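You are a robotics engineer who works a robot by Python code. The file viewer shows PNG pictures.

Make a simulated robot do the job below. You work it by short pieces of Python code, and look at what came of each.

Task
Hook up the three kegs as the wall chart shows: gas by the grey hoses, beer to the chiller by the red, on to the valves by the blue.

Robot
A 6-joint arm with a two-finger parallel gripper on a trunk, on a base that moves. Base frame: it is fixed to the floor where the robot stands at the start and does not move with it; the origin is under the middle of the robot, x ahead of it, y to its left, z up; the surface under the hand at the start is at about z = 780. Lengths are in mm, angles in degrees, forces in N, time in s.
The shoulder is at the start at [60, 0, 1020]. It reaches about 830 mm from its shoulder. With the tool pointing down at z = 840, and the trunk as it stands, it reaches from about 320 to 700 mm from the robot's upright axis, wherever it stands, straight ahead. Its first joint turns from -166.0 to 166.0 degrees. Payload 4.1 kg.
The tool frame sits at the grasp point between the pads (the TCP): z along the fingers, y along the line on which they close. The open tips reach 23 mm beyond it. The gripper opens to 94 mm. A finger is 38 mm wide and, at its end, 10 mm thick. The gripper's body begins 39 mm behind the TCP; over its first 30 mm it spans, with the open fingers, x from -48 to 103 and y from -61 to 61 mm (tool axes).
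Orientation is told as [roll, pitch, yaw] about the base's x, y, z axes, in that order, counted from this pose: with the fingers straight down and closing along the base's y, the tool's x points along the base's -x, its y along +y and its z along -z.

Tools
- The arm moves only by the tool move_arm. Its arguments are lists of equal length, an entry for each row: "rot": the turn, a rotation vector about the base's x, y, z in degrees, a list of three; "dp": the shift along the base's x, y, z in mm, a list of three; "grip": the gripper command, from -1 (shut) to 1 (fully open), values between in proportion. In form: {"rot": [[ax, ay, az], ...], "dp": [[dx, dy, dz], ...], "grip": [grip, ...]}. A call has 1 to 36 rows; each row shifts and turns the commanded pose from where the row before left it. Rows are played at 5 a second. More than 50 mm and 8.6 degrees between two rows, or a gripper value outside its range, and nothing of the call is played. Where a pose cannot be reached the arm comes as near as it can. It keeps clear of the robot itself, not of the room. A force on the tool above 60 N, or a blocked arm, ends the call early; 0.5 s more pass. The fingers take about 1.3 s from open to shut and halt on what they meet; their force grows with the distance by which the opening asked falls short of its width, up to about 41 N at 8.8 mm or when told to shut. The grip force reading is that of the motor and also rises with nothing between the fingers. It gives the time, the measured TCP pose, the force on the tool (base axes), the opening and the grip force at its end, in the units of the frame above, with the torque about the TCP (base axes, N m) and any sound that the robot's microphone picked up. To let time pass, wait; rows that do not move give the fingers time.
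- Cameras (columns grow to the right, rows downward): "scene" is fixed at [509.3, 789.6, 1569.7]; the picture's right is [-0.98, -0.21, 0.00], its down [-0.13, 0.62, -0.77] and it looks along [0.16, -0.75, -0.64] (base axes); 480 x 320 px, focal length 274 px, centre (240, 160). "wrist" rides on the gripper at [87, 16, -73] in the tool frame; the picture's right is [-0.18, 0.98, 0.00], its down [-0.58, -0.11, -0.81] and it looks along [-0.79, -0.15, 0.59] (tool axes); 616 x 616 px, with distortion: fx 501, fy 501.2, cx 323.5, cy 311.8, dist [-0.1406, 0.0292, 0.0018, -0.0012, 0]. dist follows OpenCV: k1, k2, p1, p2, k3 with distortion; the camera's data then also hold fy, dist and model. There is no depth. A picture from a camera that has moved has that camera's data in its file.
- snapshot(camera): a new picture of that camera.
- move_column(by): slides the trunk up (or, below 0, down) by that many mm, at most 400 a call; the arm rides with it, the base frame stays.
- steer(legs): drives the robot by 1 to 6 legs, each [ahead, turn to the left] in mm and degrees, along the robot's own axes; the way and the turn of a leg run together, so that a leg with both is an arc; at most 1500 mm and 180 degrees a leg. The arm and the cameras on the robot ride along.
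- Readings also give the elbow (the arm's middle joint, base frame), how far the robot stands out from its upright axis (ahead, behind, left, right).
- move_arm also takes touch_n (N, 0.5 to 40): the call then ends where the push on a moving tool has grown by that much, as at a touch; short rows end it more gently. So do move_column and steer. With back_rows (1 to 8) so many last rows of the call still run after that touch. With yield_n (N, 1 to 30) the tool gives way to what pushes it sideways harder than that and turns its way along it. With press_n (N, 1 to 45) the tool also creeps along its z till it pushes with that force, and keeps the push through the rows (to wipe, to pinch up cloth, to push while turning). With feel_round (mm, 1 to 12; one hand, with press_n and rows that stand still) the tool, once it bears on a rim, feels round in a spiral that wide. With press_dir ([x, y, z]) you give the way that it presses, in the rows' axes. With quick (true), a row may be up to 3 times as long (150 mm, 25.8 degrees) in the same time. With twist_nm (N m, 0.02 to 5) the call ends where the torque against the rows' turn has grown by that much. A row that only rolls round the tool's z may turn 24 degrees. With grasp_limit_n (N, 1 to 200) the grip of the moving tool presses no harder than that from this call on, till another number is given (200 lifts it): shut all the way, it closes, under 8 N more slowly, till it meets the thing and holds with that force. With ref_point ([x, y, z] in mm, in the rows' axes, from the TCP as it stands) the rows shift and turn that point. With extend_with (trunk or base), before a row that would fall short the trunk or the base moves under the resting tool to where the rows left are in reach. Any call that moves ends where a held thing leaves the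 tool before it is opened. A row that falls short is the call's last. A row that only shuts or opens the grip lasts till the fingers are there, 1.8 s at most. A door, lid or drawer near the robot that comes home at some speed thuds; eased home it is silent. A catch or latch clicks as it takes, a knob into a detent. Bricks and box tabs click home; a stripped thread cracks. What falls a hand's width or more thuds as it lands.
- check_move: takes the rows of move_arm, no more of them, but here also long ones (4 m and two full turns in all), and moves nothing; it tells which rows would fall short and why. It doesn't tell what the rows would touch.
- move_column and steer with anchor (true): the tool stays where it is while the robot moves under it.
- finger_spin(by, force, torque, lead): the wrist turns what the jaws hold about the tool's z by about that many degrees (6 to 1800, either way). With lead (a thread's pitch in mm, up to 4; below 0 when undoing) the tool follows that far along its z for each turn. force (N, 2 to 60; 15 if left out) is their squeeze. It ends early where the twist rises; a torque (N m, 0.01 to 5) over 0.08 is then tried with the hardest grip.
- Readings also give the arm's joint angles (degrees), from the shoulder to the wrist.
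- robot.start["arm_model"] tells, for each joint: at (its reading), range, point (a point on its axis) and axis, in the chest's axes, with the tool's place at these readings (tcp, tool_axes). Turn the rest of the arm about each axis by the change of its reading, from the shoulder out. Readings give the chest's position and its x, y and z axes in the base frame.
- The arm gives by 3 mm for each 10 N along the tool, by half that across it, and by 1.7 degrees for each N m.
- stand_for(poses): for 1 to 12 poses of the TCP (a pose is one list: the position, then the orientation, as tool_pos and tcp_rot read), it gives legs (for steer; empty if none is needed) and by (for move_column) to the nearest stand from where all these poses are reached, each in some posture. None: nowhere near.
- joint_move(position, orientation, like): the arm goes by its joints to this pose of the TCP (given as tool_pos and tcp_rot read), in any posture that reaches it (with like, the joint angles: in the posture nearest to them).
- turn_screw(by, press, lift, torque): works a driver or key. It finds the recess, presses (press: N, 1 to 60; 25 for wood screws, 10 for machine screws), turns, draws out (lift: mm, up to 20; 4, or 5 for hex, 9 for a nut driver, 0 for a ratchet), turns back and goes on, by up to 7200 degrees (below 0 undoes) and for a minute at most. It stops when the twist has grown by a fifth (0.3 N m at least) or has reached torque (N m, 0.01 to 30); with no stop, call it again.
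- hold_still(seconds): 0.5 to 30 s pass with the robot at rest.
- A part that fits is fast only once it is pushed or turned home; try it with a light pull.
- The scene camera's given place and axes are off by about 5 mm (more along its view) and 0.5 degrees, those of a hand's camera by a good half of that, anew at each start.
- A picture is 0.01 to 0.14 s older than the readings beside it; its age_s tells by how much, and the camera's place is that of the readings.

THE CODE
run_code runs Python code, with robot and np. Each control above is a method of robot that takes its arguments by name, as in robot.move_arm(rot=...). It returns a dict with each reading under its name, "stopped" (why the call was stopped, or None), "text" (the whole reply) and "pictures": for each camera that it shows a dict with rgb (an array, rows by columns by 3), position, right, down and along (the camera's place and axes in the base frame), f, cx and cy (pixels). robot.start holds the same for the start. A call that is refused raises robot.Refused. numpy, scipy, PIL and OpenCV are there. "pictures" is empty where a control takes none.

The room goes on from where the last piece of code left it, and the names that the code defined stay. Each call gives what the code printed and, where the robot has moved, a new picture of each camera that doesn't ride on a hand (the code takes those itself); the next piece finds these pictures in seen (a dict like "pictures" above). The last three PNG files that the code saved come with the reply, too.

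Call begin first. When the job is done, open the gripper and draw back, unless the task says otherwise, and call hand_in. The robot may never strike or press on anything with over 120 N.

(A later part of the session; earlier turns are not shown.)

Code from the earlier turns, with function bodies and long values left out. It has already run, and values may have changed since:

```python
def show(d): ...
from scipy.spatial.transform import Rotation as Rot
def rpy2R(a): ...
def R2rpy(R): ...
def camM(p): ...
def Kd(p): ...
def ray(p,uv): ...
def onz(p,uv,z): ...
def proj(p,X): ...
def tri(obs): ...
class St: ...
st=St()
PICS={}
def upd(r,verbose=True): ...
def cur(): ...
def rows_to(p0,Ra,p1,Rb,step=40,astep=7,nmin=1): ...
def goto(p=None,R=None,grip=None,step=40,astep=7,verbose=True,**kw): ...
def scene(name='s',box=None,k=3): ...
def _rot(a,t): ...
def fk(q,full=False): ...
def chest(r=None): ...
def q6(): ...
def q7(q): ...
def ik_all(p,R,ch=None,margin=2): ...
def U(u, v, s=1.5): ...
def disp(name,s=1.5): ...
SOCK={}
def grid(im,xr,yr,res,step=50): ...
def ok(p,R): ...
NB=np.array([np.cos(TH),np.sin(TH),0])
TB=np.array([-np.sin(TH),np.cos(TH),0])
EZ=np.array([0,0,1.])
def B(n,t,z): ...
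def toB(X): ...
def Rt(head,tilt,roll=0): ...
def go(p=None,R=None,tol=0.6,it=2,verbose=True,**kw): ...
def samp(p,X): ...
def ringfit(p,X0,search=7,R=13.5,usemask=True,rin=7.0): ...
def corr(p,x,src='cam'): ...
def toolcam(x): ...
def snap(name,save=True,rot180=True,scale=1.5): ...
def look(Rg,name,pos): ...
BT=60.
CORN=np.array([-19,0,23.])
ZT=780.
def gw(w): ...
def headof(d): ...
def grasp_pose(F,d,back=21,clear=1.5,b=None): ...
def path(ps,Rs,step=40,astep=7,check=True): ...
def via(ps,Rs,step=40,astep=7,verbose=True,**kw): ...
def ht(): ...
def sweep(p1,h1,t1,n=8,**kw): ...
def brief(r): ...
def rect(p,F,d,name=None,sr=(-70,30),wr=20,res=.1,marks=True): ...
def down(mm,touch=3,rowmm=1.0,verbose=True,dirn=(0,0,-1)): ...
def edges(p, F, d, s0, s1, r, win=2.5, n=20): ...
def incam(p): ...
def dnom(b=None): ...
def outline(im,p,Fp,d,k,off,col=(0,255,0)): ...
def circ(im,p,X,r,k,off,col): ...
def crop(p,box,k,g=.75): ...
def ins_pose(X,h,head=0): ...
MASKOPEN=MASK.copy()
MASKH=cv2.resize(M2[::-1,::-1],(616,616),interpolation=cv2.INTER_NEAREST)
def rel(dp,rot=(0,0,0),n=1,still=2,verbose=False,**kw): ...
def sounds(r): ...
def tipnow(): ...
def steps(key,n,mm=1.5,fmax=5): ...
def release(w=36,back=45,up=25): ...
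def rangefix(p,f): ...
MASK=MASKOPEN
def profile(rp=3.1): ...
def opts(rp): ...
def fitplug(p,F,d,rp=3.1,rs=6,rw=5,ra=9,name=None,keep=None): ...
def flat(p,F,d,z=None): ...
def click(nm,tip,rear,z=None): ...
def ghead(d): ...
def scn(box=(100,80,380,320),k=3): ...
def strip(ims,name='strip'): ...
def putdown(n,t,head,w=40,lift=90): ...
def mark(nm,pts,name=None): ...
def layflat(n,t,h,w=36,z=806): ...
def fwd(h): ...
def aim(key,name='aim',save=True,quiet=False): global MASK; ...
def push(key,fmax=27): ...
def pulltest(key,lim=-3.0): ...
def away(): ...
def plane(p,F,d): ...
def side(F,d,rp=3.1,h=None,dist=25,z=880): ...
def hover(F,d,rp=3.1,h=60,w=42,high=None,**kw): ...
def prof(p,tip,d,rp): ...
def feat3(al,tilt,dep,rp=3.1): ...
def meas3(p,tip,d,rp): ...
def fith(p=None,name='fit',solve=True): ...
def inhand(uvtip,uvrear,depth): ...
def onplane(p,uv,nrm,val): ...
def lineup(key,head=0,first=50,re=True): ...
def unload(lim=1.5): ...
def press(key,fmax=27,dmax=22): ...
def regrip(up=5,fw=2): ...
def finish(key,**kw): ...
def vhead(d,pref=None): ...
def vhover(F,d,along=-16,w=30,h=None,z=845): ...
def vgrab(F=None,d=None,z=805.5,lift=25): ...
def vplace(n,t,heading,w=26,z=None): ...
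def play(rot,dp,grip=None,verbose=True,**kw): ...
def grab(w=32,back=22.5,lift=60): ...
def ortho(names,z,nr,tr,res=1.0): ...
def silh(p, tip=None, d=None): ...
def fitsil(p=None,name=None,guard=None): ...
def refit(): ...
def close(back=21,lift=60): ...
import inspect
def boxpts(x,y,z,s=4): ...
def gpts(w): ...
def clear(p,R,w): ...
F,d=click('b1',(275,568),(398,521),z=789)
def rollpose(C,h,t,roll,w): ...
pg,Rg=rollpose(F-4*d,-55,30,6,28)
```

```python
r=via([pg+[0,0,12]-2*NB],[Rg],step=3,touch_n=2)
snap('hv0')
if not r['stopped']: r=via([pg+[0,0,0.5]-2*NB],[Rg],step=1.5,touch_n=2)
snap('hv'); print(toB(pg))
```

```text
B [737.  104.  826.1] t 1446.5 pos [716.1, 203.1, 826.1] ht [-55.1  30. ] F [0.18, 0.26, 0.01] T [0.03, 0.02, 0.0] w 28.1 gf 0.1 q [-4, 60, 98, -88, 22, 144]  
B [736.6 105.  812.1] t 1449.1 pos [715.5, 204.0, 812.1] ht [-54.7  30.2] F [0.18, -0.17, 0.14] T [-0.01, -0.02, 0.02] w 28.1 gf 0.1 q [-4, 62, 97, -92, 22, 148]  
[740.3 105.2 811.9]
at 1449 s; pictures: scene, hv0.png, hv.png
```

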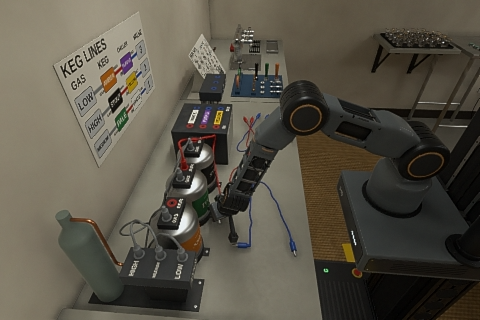

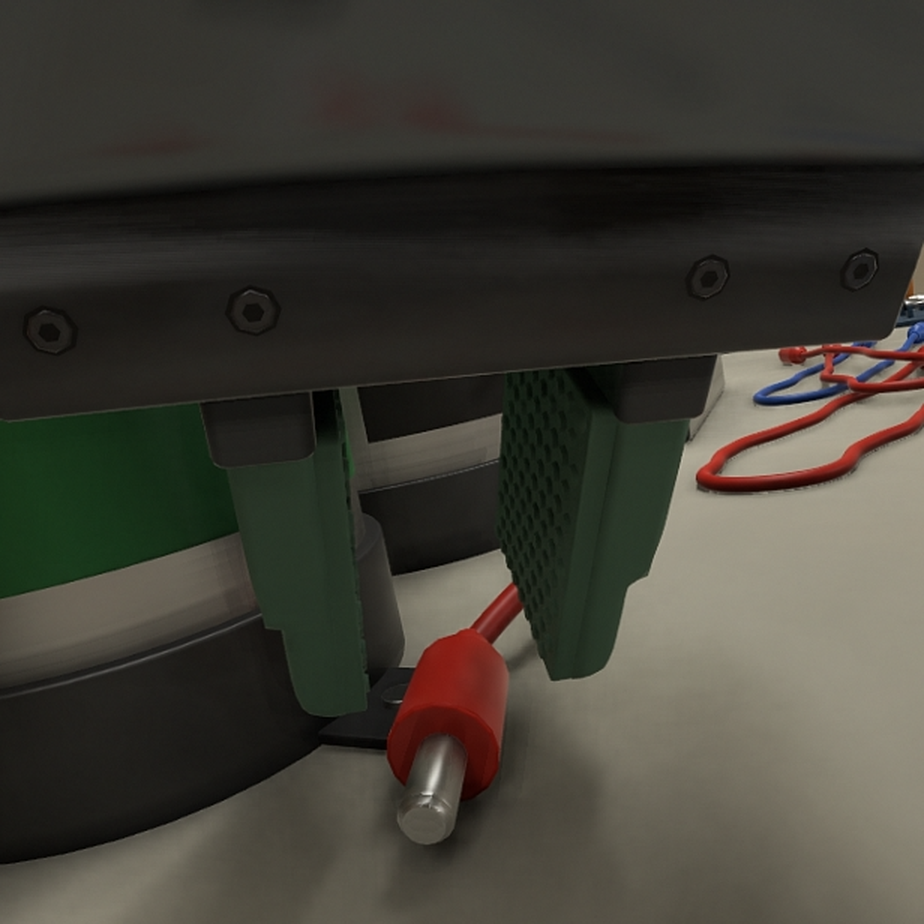

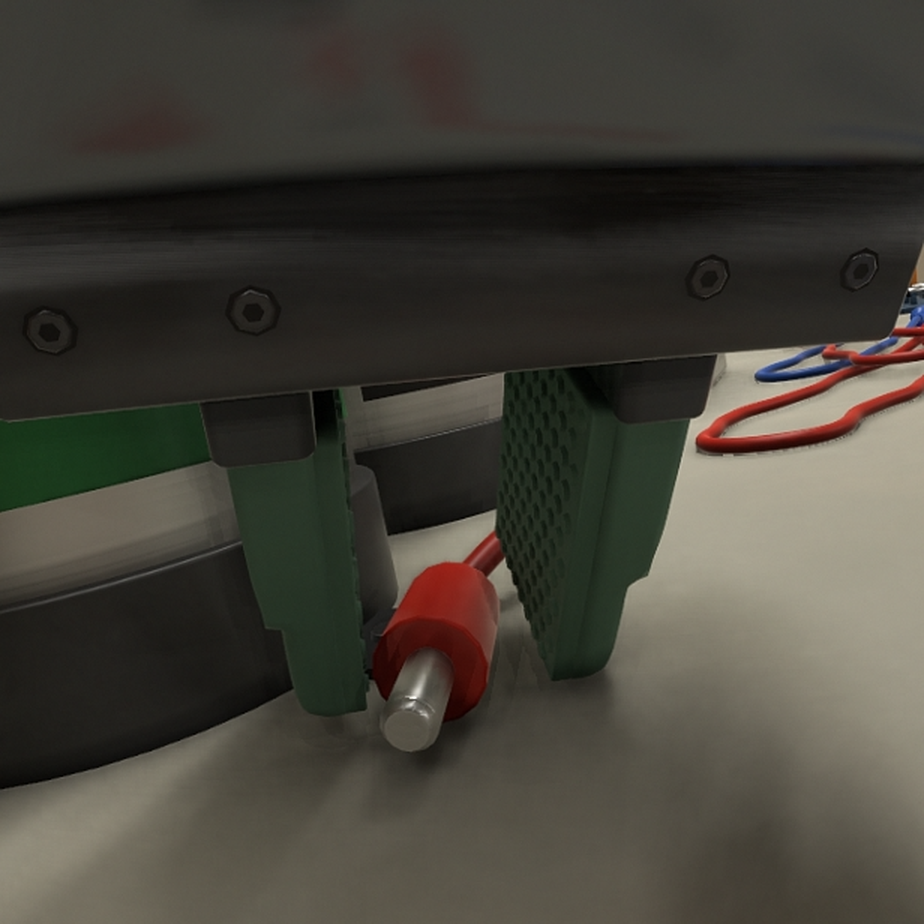

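```python
rel([0,0,0],grip=gw(22),still=2); r=rel([0,0,0],grip=-1,still=3,verbose=True); snap('hv0')
r=rel(-8*NB+8*EZ,n=3,verbose=True)
r=via([B(700,105,824)],[Rt(-65,30)],step=6,astep=3,touch_n=3)
r=via([B(680,105,824)],[Rt(-85,30)],step=6,astep=4,touch_n=3)
snap('hv'); scn((130,130,300,280),6).save('s.png')
```

```text
t 1451.7 pos [715.1, 204.2, 812.6] ht [-54.7  30.2] F [-0.8, -0.33, 1.4] T [-0.04, -0.04, 0.0] w 16.5 gf 40.7 q [-4, 62, 97, -92, 22, 148]  
t 1452.8 pos [708.7, 204.1, 820.3] ht [-54.8  30.1] F [-0.26, -0.16, 0.08] T [-0.01, -0.01, 0.01] w 16.5 gf 40.7 q [-4, 60, 100, -94, 22, 149]  
B [700.1 105.  824.8] t 1454.6 pos [679.4, 199.0, 824.8] ht [-64.9  30.4] F [0.28, -0.24, -0.12] T [0.02, 0.03, 0.0] w 16.5 gf 40.8 q [-6, 59, 101, -74, 30, 139]  
B [681.6 106.6 822.7] t 1456.4 pos [660.8, 198.1, 822.7] ht [-85.   29.8] F [-0.07, -0.3, -0.26] T [0.01, 0.01, 0.02] w 16.5 gf 40.5 q [-7, 60, 98, -56, 37, 141]
at 1456 s; pictures: scene, hv0.png, hv.png, s.png
```

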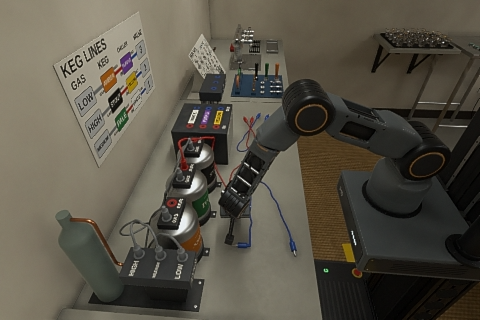

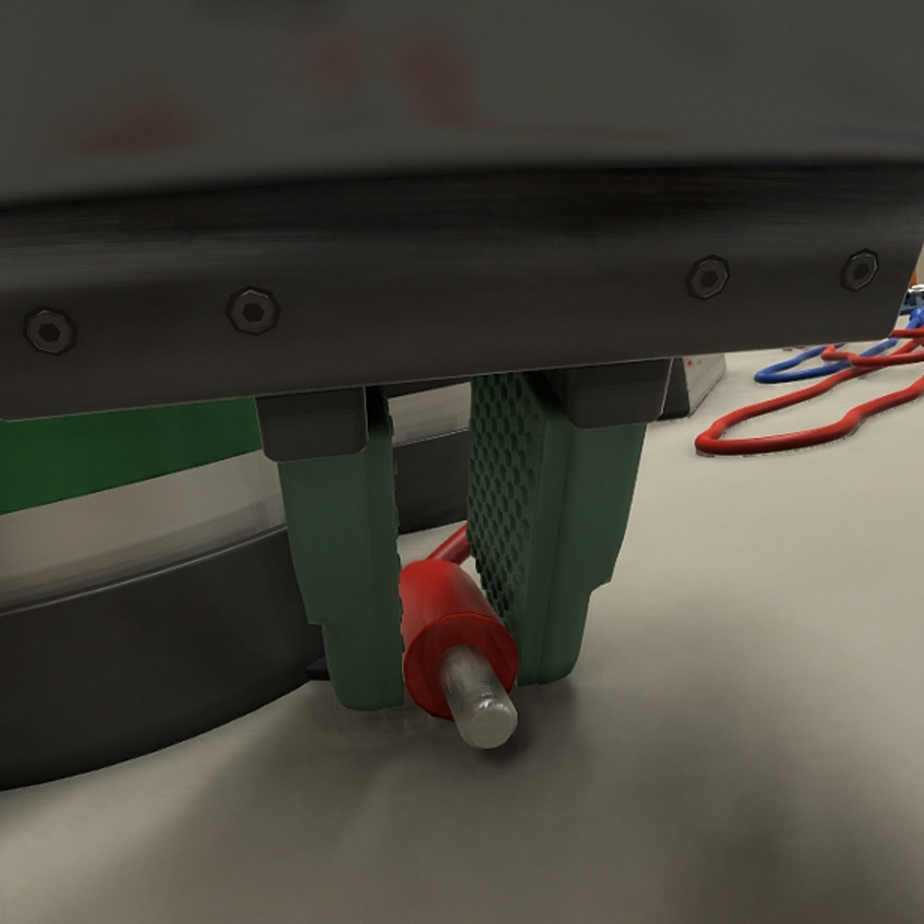

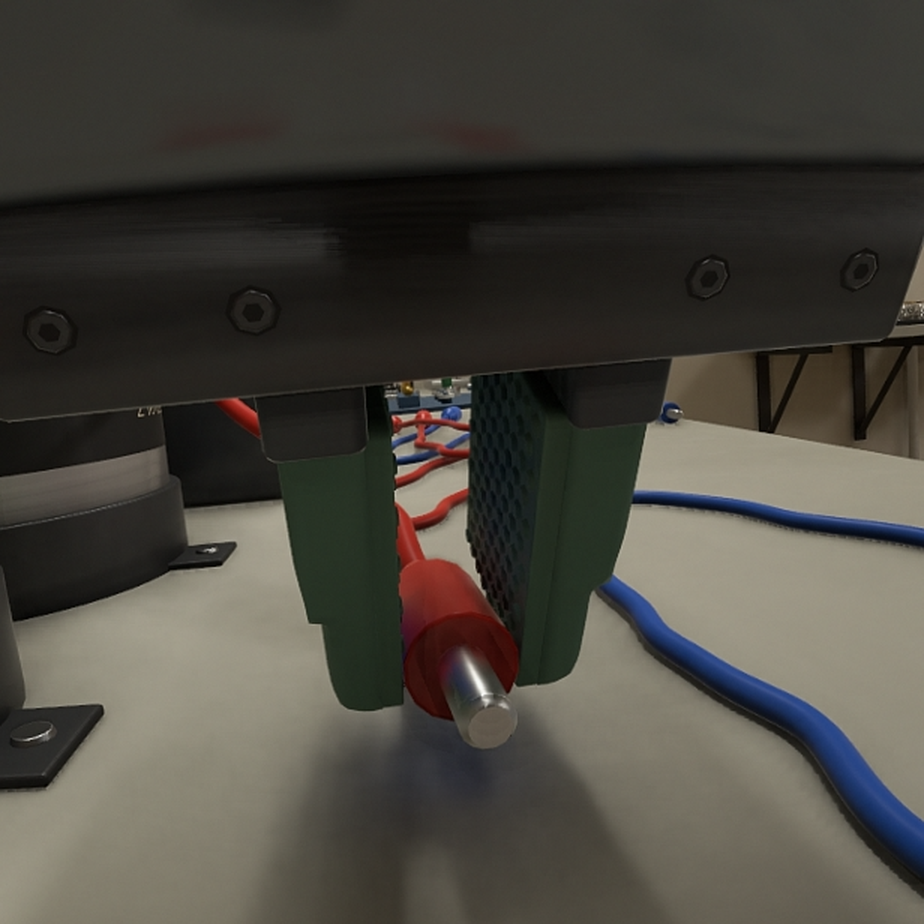

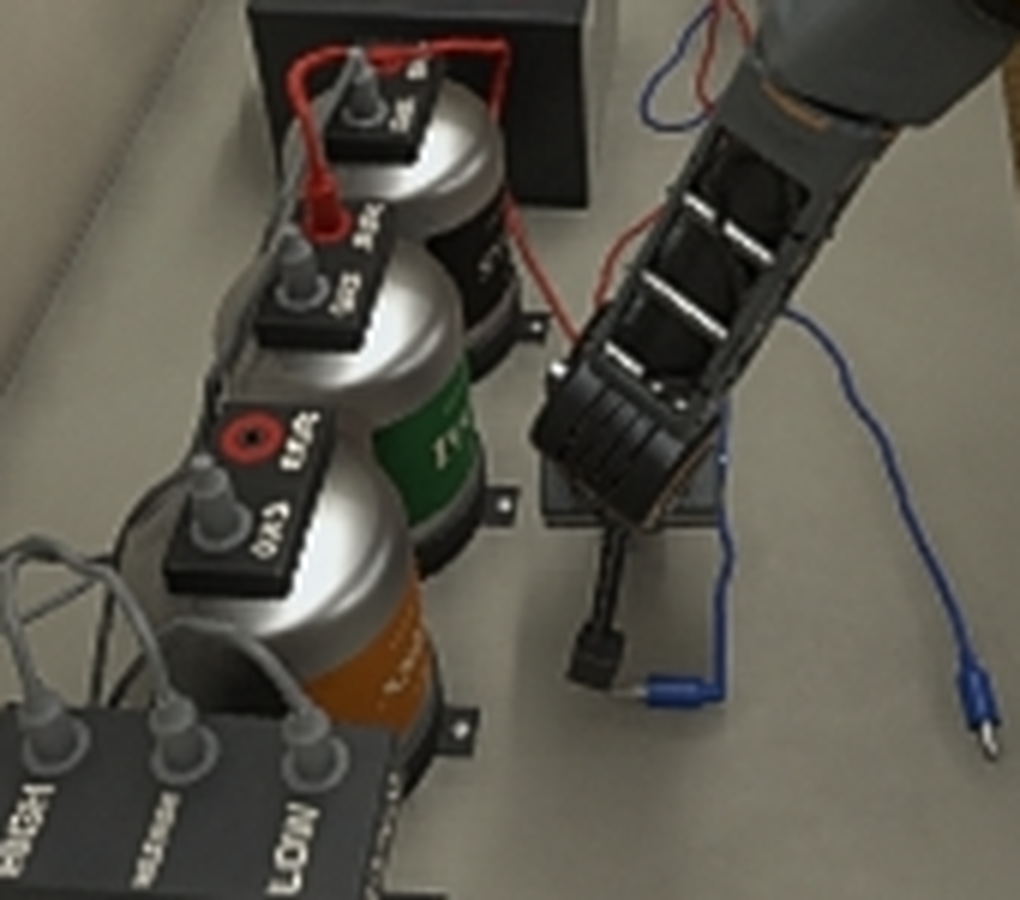

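```python
def lowpose(F,h,tilt,backc,clr=1.5):
    # pose with the -x tip corner backc behind F (horizontally), lowest corner clr over the bench
    R=Rt(h,tilt); d=-fwd(h); C=np.r_[F[:2],0]-backc*d; p=C-R@CORN
    zl=min((p+R@CORN)[2],(p+R@np.array([19,0,23.]))[2]); p[2]+=ZT+clr-zl
    return p,R
def corral(F,h,t0,b0,w=23,clr=1.5):
    ts=[x for x in np.linspace(t0,-BT,int((t0+BT)/5)+1)]
    ps,Rs=zip(*[lowpose(F,h,x,np.interp(x,[-BT,-15,max(t0,-14)],[21,21,b0]),clr) for x in ts])
    return via(ps,Rs,step=5,astep=3,touch_n=4)
Fc=B(675,88,788); h=-83
p,R=lowpose(Fc,h,30,37,clr=8)
via([p],[R],step=5,touch_n=3,verbose=False)
p,R=lowpose(Fc,h,30,37,clr=1.5)
r=via([p],[R],step=1.5,touch_n=2.5)
rel([0,0,0],grip=gw(23),still=4); snap('hv0'); mark('hv0',[Fc+18*fwd(h+180),Fc])
```

```text
[stop] stopped in row 6: the force on the tool changed by as much a
B [674.1  79.2 811.5] t 1459.9 pos [657.1, 170.0, 811.5] ht [-82.9  30. ] F [0.2, -0.1, 0.9] T [0.02, -0.01, 0.0] w 16.5 gf 41.2 q [-3, 61, 100, -63, 34, 143] STOP: stopped in row 6: the force on the tool changed by as much as was asked; the commanded pose now lies on the row's line, as far along as the tool got
   >> stopped in row 6: the force on the tool changed by as much as was asked; the commanded pose now lies on the row's line, as far along as the tool got
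at 1462 s; pictures: scene, hv0.png
```

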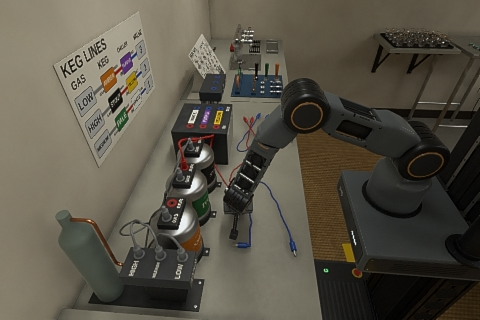

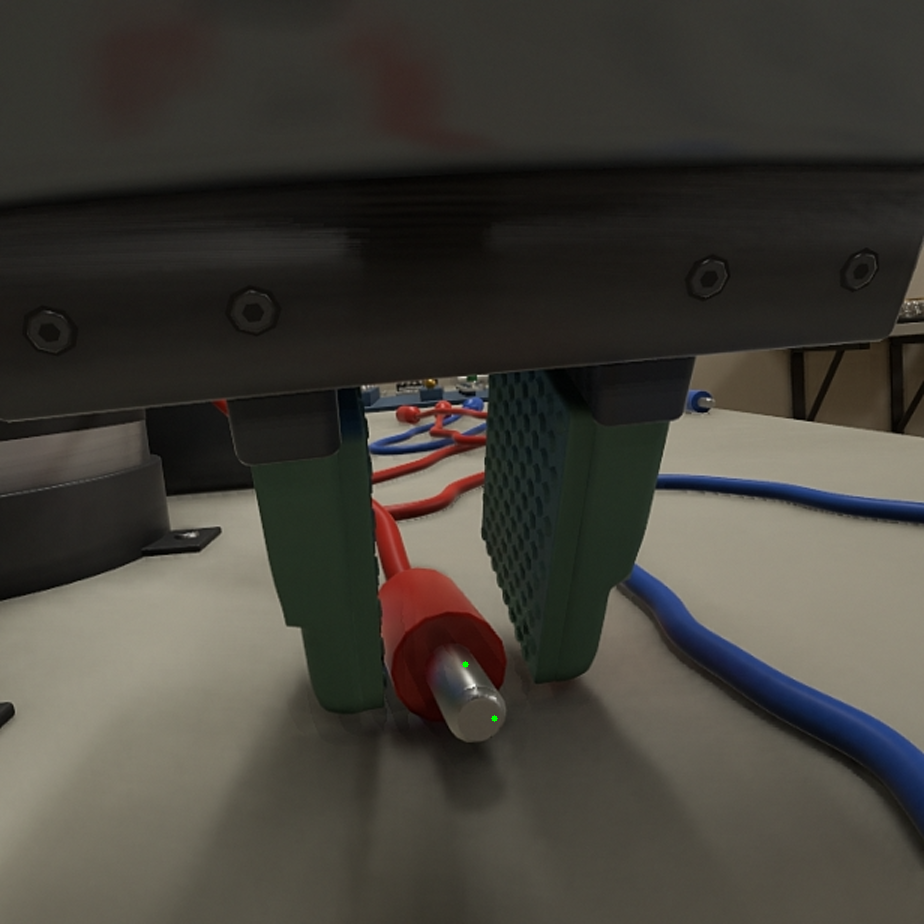

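```python
ts=np.linspace(30,0,7)
ps,Rs=zip(*[lowpose(Fc,h,x,np.interp(x,[0,30],[28,37]),2.0) for x in ts])
r=via(ps,Rs,step=5,astep=3,touch_n=4)
p=snap('hv0'); d0=fwd(h+180)
F2,d2,sc,x=fitplug(p,Fc,d0,3.9,name='fit'); print(x,sc,toB(F2),headof(d2))
```

```text
B [676.9  76.3 804.3] t 1464.7 pos [660.3, 167.5, 804.3] ht [-82.7   0. ] F [0.11, -0.09, 0.07] T [0.01, -0.01, 0.0] w 22.5 gf 0.0 q [8, 60, 97, 0, 23, 74]  
[-6.  -2.2  2.3] 0.4158641299035861 [677.4  82.3 787.7] 99.25668808982216
at 1465 s; pictures: scene, hv0.png, fit.png
```

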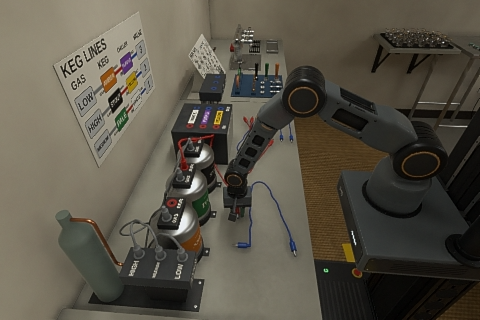

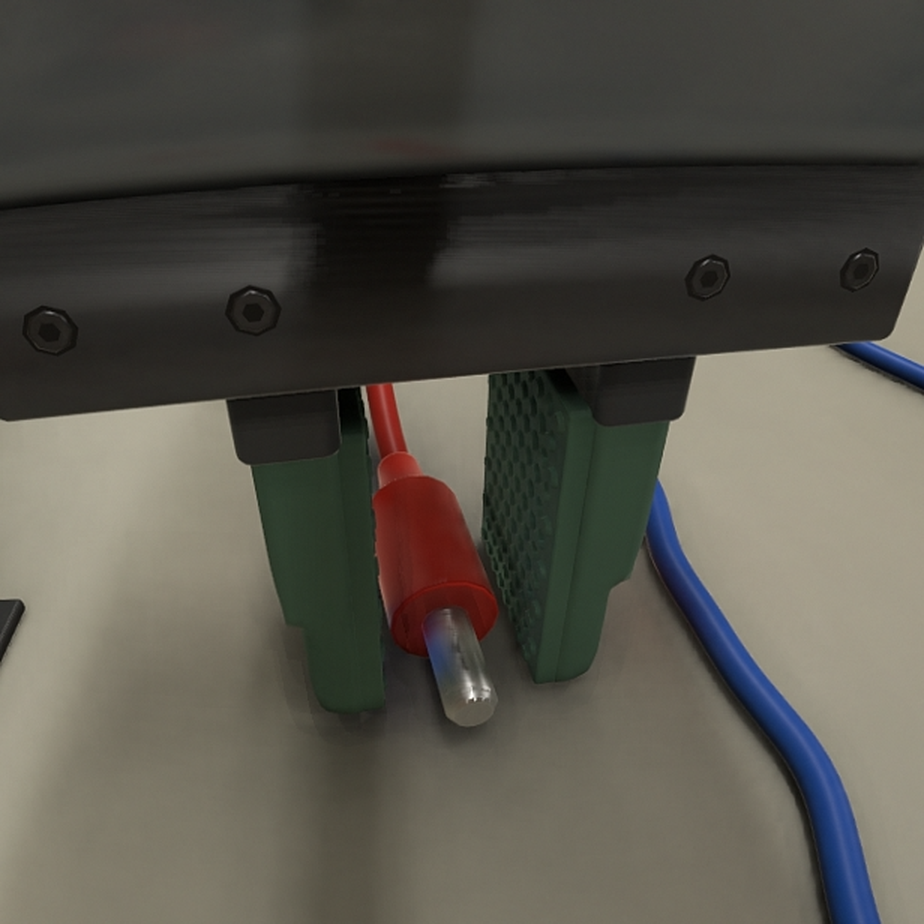

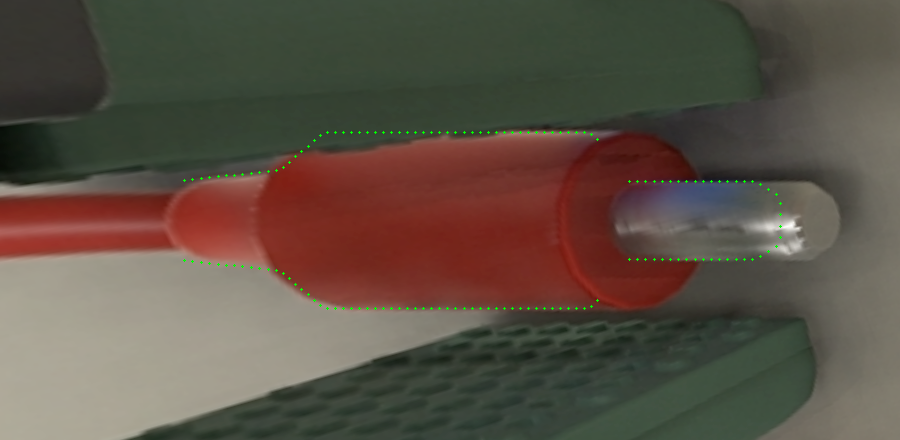

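```python
Fc=Fc-2.7*d0
r=corral(Fc,h,0,25.3,clr=2.5)
p=snap('hv0')
F2,d2,sc,x=fitplug(p,Fc,d0,3.9,name='fit'); F2,d2=flat(p,F2,d2); print(x,sc,toB(F2),headof(d2))
pp,R=cur(); print('back',(F2-(pp+R@CORN))@d0,'corner z',(pp+R@CORN)[2])
```

```text
B [679.6  57.2 810.9] t 1470.3 pos [665.5, 148.9, 810.9] ht [-82.8 -60.3] F [-0.28, -0.02, -0.16] T [-0.03, 0.0, -0.05] w 22.5 gf 0.0 q [26, 81, 65, 46, 82, 28]  
[ 3.3  1.1 14.3] 0.42020460330485443 [670.8  87.9 788. ] 111.32467654997723
back 20.97395505810519 corner z 783.0021874490942
at 1470 s; pictures: scene, hv0.png, fit.png
```

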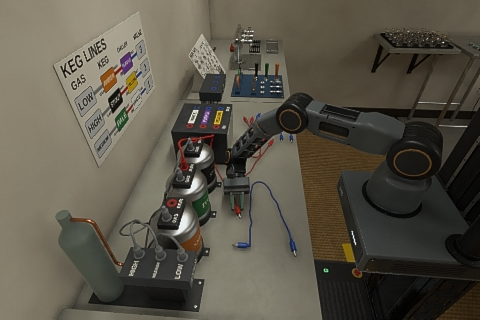

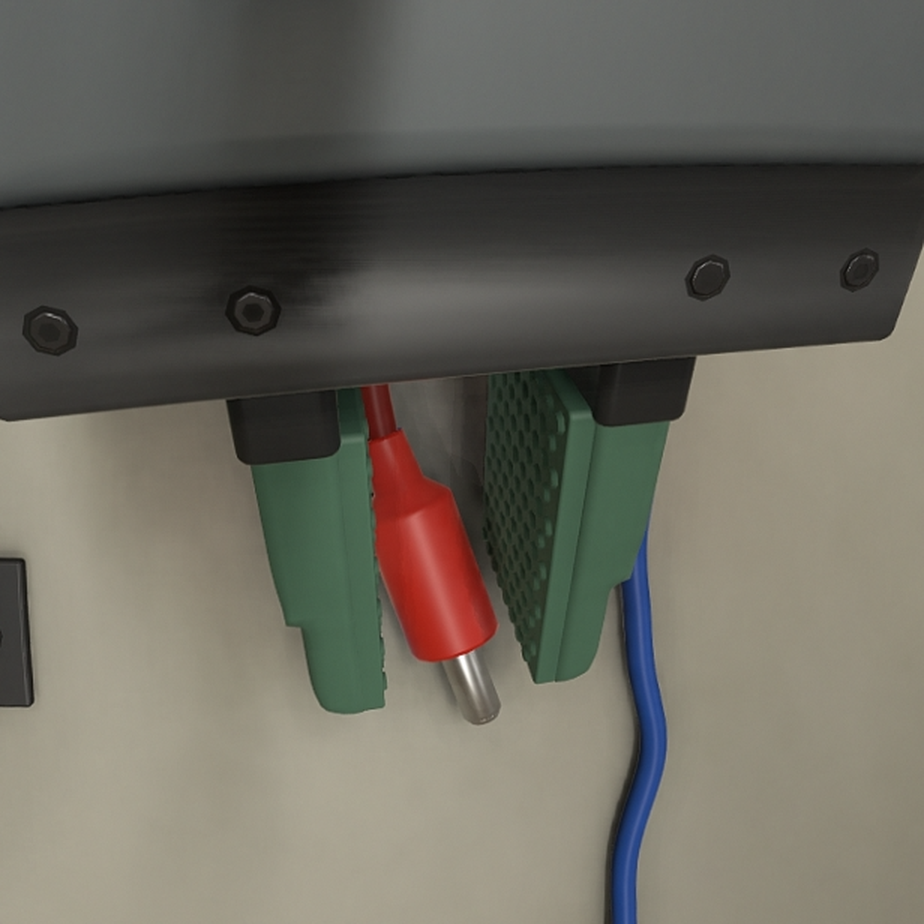

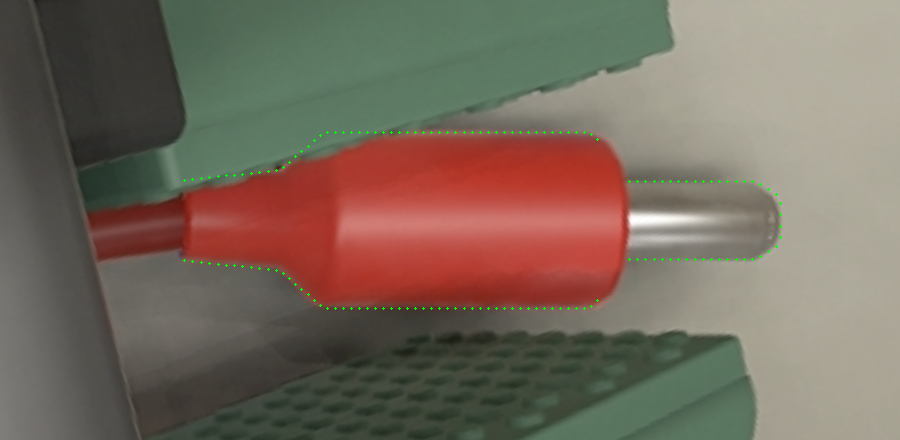

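```python
r=down(8,verbose=False); p,R=cur(); print('corner z',round((p+R@CORN)[2],1),r['wrist_force'])
st.rp=3.9; st.F,st.dw=F2,d2
close(21,50)
print(st.last['text']); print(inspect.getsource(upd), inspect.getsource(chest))
```

```text
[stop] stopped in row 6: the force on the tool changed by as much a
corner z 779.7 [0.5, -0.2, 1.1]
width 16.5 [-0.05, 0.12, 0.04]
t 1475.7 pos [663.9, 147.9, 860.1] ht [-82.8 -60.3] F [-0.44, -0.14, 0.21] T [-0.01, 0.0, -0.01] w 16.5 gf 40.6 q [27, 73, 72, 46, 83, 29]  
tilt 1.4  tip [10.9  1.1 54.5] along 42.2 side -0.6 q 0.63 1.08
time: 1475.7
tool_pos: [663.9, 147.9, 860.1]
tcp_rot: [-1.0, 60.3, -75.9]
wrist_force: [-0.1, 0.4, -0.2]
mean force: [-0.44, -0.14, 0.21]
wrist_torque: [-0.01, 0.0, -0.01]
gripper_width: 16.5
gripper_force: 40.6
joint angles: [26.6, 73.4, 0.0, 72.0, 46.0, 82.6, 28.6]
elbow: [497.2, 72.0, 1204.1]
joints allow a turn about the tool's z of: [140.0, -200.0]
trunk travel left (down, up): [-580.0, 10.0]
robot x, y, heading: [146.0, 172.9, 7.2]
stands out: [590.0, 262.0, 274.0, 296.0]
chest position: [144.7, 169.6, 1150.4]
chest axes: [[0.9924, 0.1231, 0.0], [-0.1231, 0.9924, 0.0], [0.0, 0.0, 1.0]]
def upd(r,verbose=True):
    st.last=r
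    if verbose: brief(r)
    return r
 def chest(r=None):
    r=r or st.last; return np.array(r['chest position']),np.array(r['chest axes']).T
at 1476 s; pictures: scene, fit.png
```

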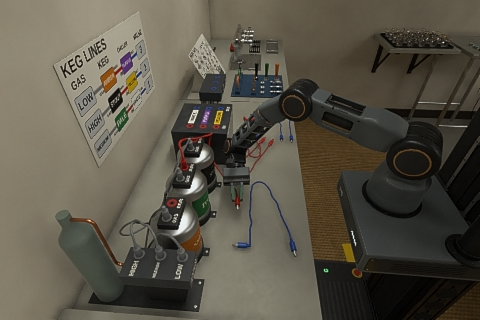

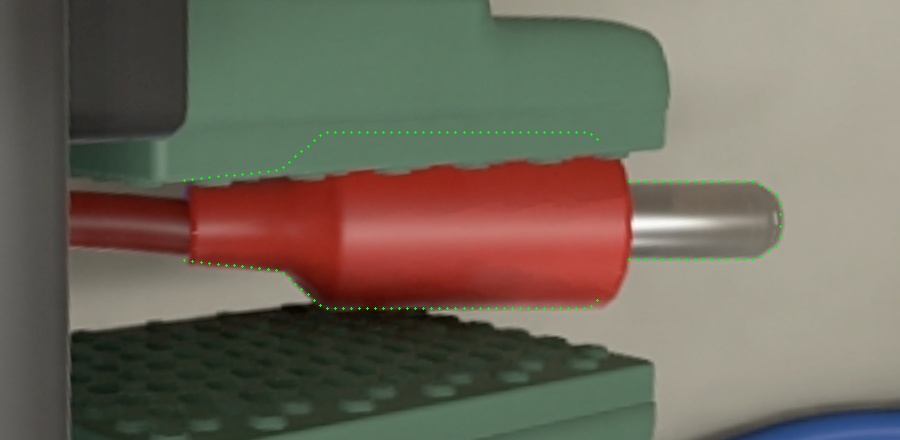

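```python
r=sweep(B(650,40,1000),-60,-20,step=20,touch_n=3)
if not r['stopped']: r=sweep(B(660,-20,1220),-20,30,step=20,touch_n=3)
refit()
scn((100,20,380,300),3).save('s.png')
```

```text
B [651.8  39.6 999.9] t 1482.0 pos [640.4, 127.7, 999.9] ht [-60.1 -19.8] F [0.26, 0.11, -0.02] T [-0.01, 0.04, -0.04] w 16.5 gf 41.2 q [19, 37, 98, 15, 61, 31]  
B [ 658.8  -17.8 1218.4] t 1491.7 pos [655.1, 71.8, 1218.4] ht [-20.5  30.1] F [0.2, -0.21, -0.4] T [0.01, -0.01, -0.01] w 16.5 gf 40.8 q [20, 2, 109, 1, 39, -1]  
tilt 1.7  tip [11.1  1.2 54.4] along 42.2 side -0.3 q 0.59 1.29
at 1492 s; pictures: scene, s.png
```

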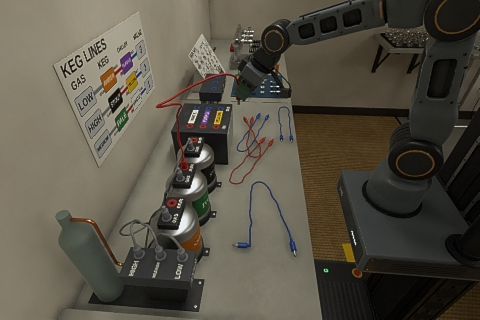

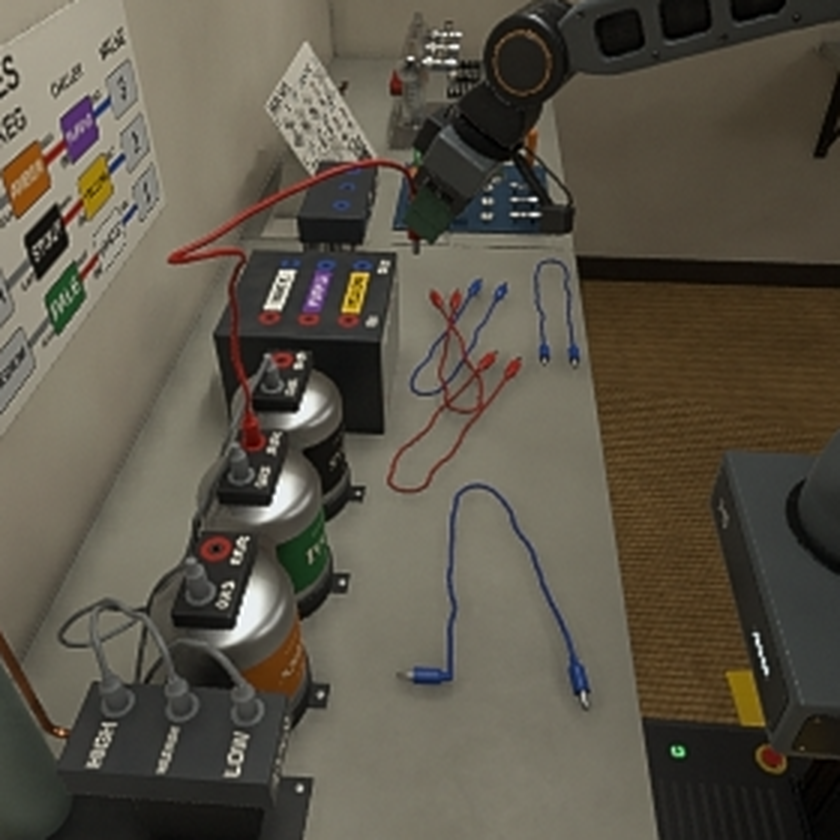

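```python
for leg in [[-90,0],[0,-60],[215,0],[0,60.6]]:
    r=upd(robot.steer(legs=[leg],anchor=True)); print(toB(np.array(r['chest position'])),r['robot x, y, heading'])
    if r['stopped']: break
```

```text
t 1494.2 pos [657.1, 73.0, 1219.8] ht [-19.9  30. ] F [-0.4, 0.8, 0.3] T [0.02, 0.01, -0.01] w 16.5 gf 40.8 q [17, 17, 90, -2, 43, 4]  
[  79.5  148.1 1149.9] [55.8, 157.4, 7.3]
t 1503.5 pos [655.1, 63.9, 1220.1] ht [-20.6  30.2] F [0.9, 0.4, 0.2] T [-0.02, 0.01, 0.01] w 16.5 gf 40.9 q [-50, 20, 86, -7, 44, 13]  
[  79.4  148.2 1149.9] [55.3, 156.5, -53.5]
t 1508.4 pos [653.9, 67.8, 1219.6] ht [-20.3  30.3] F [0.2, 0.9, 0.1] T [-0.02, 0.0, 0.01] w 16.5 gf 40.9 q [-76, 2, 109, -24, 46, 49]  
[ 181.2  -39.1 1149.2] [183.1, -14.5, -53.6]
t 1517.6 pos [653.1, 72.2, 1218.3] ht [-19.9  30.1] F [0.4, -0.5, -0.9] T [-0.02, 0.03, 0.0] w 16.5 gf 41.4 q [-9, -5, 117, -21, 43, 41]  
[ 181.1  -39.3 1149.2] [184.4, -11.4, 7.8]
at 1518 s; pictures: scene
```

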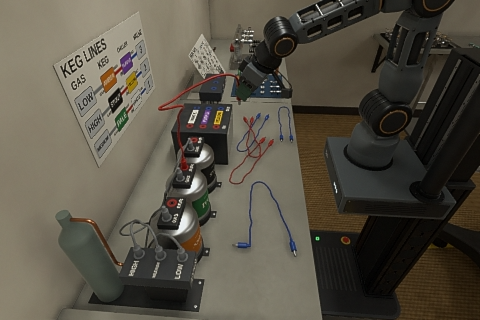

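```python
r=sweep(B(735,-160,1120),0,0,step=20,touch_n=3); snap('c1')
r=sweep(B(735,-310,1110),0,0,step=20,touch_n=3); snap('c2')
for k in ['S_beer','W_in','Pu_in','Y_in','W_out','Pu_out','Y_out']:
    print(k,[ (np.round(proj(PICS[n],SOCK[k])).tolist()) for n in ['c1','c2']])
mark('c1',[SOCK[k] for k in ['S_beer','W_in','Pu_in','Y_in','W_out','Pu_out','Y_out']]); mark('c2',[SOCK[k] for k in ['S_beer','W_in','Pu_in','Y_in','W_out','Pu_out','Y_out']])
```

```text
B [ 733.8 -161.5 1122.5] t 1525.8 pos [748.9, -60.4, 1122.5] ht [-0.2  0.5] F [-0.02, -0.12, -0.36] T [-0.02, 0.01, 0.0] w 16.5 gf 40.6 q [14, 29, 85, 0, 65, -14]  
B [ 736.9 -311.3 1107.7] t 1532.6 pos [772.3, -208.4, 1107.7] ht [ 0.3 -0.1] F [0.23, 0.01, -0.34] T [-0.02, 0.03, 0.03] w 16.5 gf 40.5 q [29, 42, 67, 0, 71, -29]  
S_beer [[483.0, 199.0], [743.0, 192.0]]
W_in [[275.0, 247.0], [488.0, 239.0]]
Pu_in [[250.0, 191.0], [487.0, 175.0]]
Y_in [[221.0, 118.0], [490.0, 92.0]]
W_out [[91.0, 274.0], [264.0, 266.0]]
Pu_out [[52.0, 226.0], [241.0, 209.0]]
Y_out [[3.0, 166.0], [211.0, 134.0]]
at 1533 s; pictures: scene, c1.png, c2.png
```

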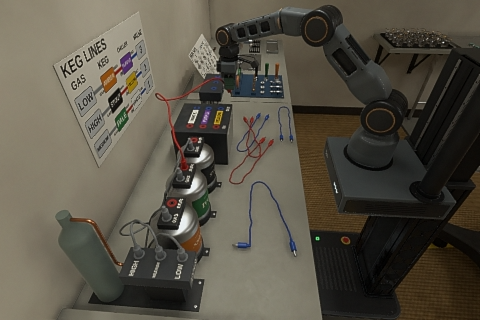

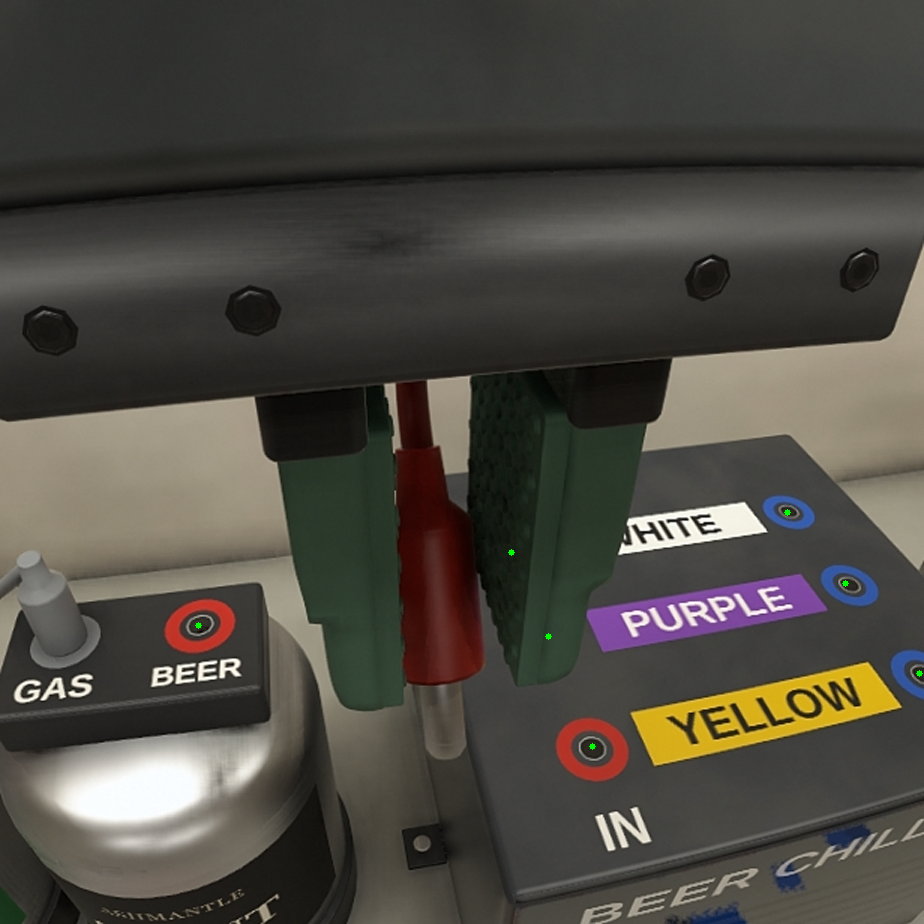

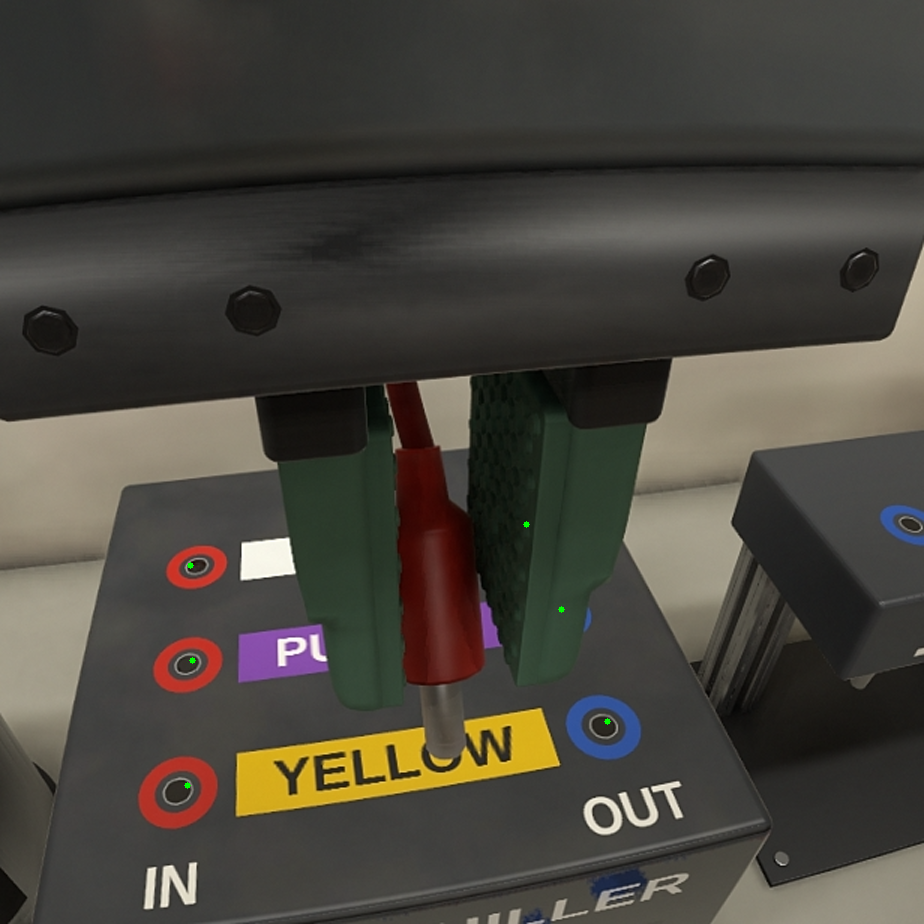

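```python
r=sweep(B(760,-280,1070),0,0,step=20,touch_n=3,verbose=False); snap('c3',save=False)
r=sweep(B(750,-130,1100),0,0,step=20,touch_n=3,verbose=False); snap('c4',save=False)
def fitsock(k,names,it=2,quiet=False):
    global MASK
    X=SOCK[k].copy()
    for _ in range(it):
        obs=[];Rs=[]
        for n in names:
            MASK=MASKH; f=ringfit(PICS[n],X); MASK=MASKOPEN
            if f and f['n']>=58 and f['score']>.6: obs.append((PICS[n],f['uv'])); Rs.append((n,round(f['R'],2),f['n']))
        if len(obs)>=2: X,res=tri(obs)
        else: res=None
    if not quiet: print(k,toB(X),Rs,res)
    return X,obs
for k in ['S_beer','W_in','Pu_in','Y_in','W_out','Pu_out','Y_out']:
    fitsock(k,['c1','c2','c3','c4'])
```

```text
S_beer [849.3 -90.  978.8] [('c1', np.float64(13.39), 72)] None
W_in [ 898.9 -230.1  946.6] [('c2', np.float64(13.55), 72), ('c3', np.float64(13.49), 60)] [array([-0.5, -0.8]), array([0.6, 1. ])]
Pu_in [ 841.2 -230.7  949.9] [('c2', np.float64(13.34), 72), ('c3', np.float64(13.24), 72), ('c4', np.float64(13.38), 72)] [array([-0.2, -0.8]), array([0.1, 1.5]), array([ 0. , -0.4])]
Y_in [ 787.6 -230.5  949.6] [('c1', np.float64(13.44), 72), ('c2', np.float64(13.33), 72), ('c3', np.float64(13.24), 72), ('c4', np.float64(13.38), 72)] [array([-1.3, -1.5]), array([ 0.1, -0.3]), array([0.3, 2.3]), array([1. , 0.2])]
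W_out [ 891.  -373.3  956.4] [('c1', np.float64(13.1), 72), ('c4', np.float64(13.04), 71)] [array([-0.2, -0.7]), array([0.2, 0.8])]
Pu_out [ 843.1 -379.9  949. ] [('c1', np.float64(13.52), 72), ('c3', np.float64(13.37), 72)] [array([-0.1, -1.5]), array([0., 2.])]
Y_out [ 787.8 -379.4  949.1] [('c2', np.float64(13.4), 72), ('c3', np.float64(13.37), 72)] [array([-0.2, -1.1]), array([0.3, 1.3])]
at 1542 s; pictures: scene
```

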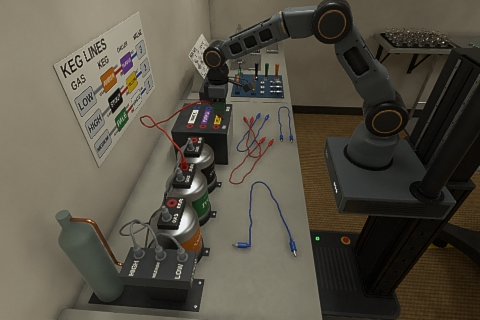

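```python
for k,(n,t) in dict(W_in=(895.5,-230.3),Pu_in=(841.5,-230.6),Y_in=(787.6,-230.5),W_out=(896,-379.6),Pu_out=(842,-379.6),Y_out=(787.8,-379.4)).items(): SOCK[k]=B(n,t,949.5)
r=sweep(B(870,-230,1090),0,30,step=20,touch_n=3)
lineup('W_in')
scn((100,40,300,220),5).save('s.png')
```

```text
B [ 867.3 -227.6 1088.9] t 1549.1 pos [890.2, -107.8, 1088.9] ht [ 0.3 29.8] F [0.1, 0.02, -0.28] T [-0.04, 0.03, -0.02] w 16.5 gf 40.5 q [19, 46, 68, 15, 39, -29]  
tilt 1.8  tip [11.2  1.1 54.3] along 42.2 side -0.4 q 0.66 1.33
ring (array([ 897.9, -230. ,  948.9]), 'R 13.17 sc 0.90 n 72') tip-socket [-3.2 -0.6 18. ] dir [-0.1  0.1]
ring (array([ 899. , -229.5,  949.8]), 'R 13.31 sc 0.89 n 72') tip-socket [-0.4 -0.5 10.7] dir [0.  0.1]
ring (array([ 898.5, -230. ,  949.2]), 'R 13.22 sc 0.86 n 67') tip-socket [0.9 0.5 5.6] dir [-0.   0.1]
at 1555 s; pictures: scene, aim.png, s.png
```

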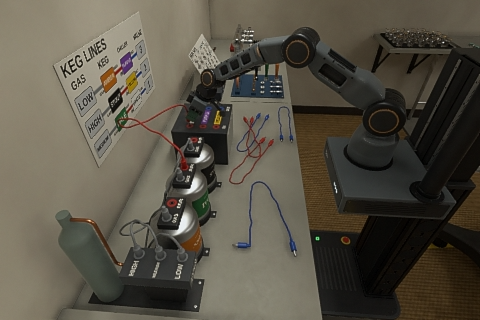

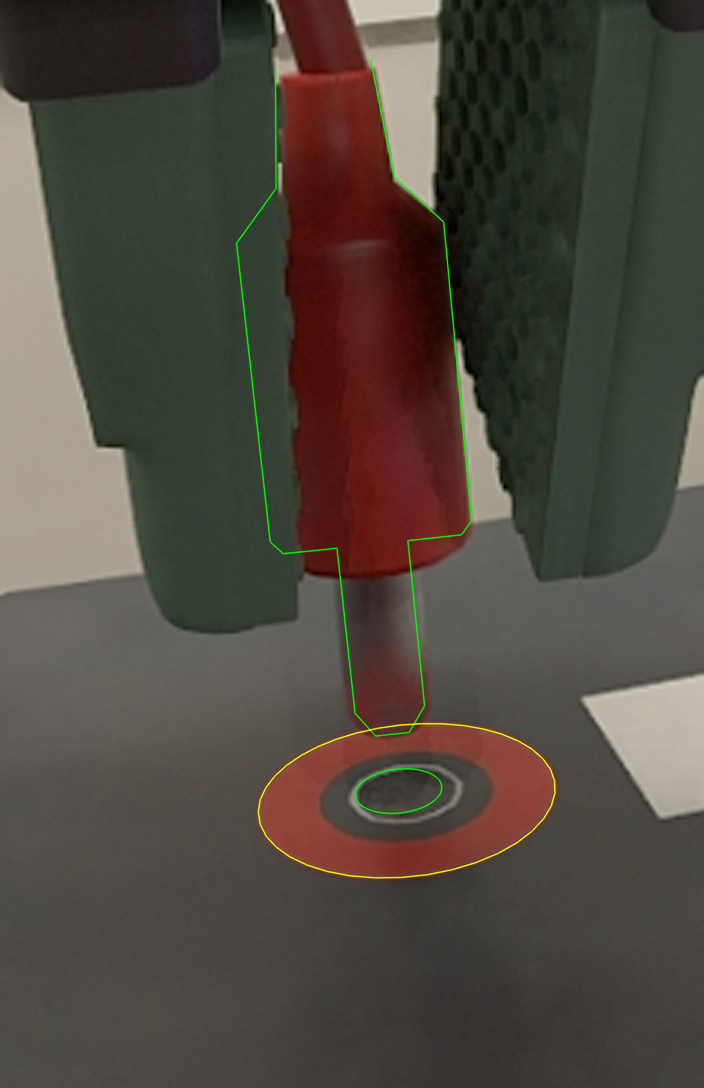

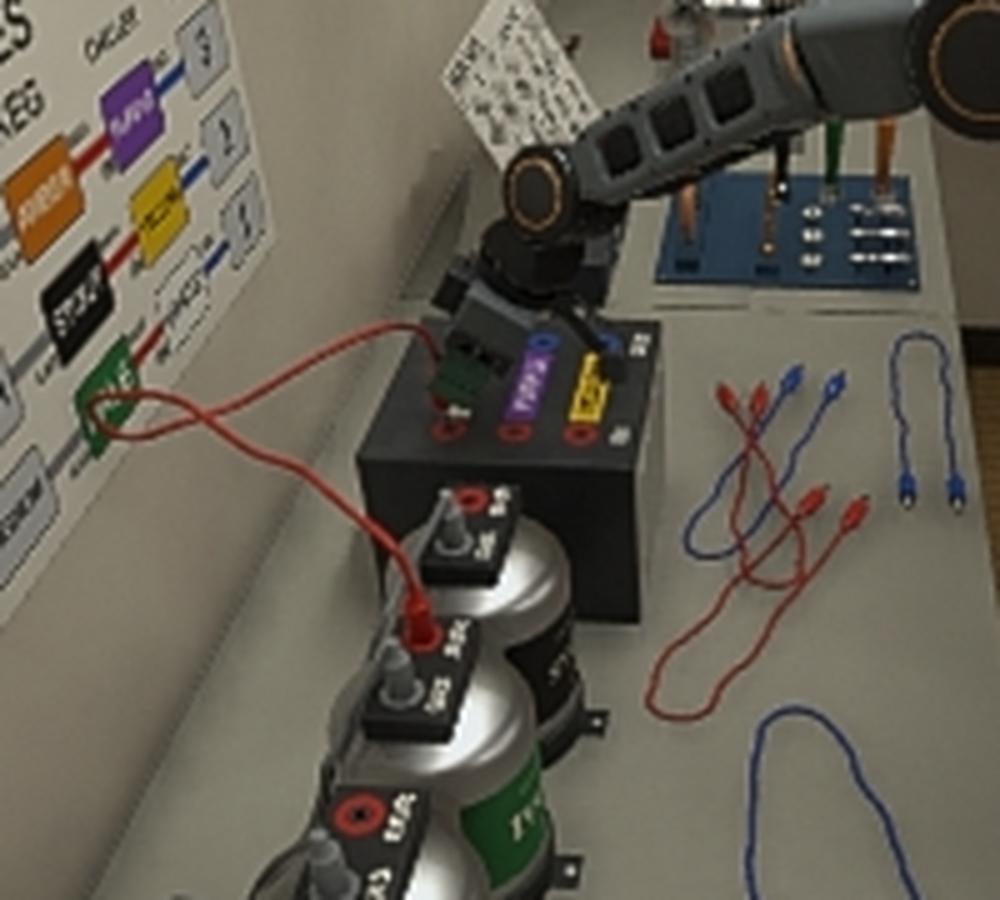

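```python
print(finish('W_in'))
```

```text
ring (array([ 897.7, -229.9,  948.1]), 'R 13.02 sc 0.77 n 62') tip-socket [-0.8 -1.5  3.5] dir [-0.   0.1]
-2.5:[0, 0, -1] 0.5:[0, 0, 0] 1.4:[-1, 0, 2] 3.2:[-2, 0, 3] 6.0:[-2, 0, 1] 6.6:[-3, 0, 3] 7.3:[-1, 0, 4] 12.0:[-2, -2, 3] 13.1:[-2, -2, 3] 13.6:[-1, 0, 6] 12.5:[-1, 1, 8] 14.0:[-2, 1, 10] 15.3:[-2, 1, 12] 18.0:[1, -1, 10]['heard: snap']
SNAP
home 18.6 [0.7, 0.52, 11.62] []
pull -0.0:3.3 -0.1:0.5 -0.0:-1.1 -0.0:-2.4 -0.1:-5.2
t 1579.0 pos [857.7, -113.6, 1010.9] ht [ 0.1 31.9] F [-0.19, 0.01, -0.25] T [0.0, -0.02, -0.03] w 35.4 gf 0.1 q [21, 46, 83, 28, 24, -44]  
True
at 1579 s; pictures: scene, done.png
```

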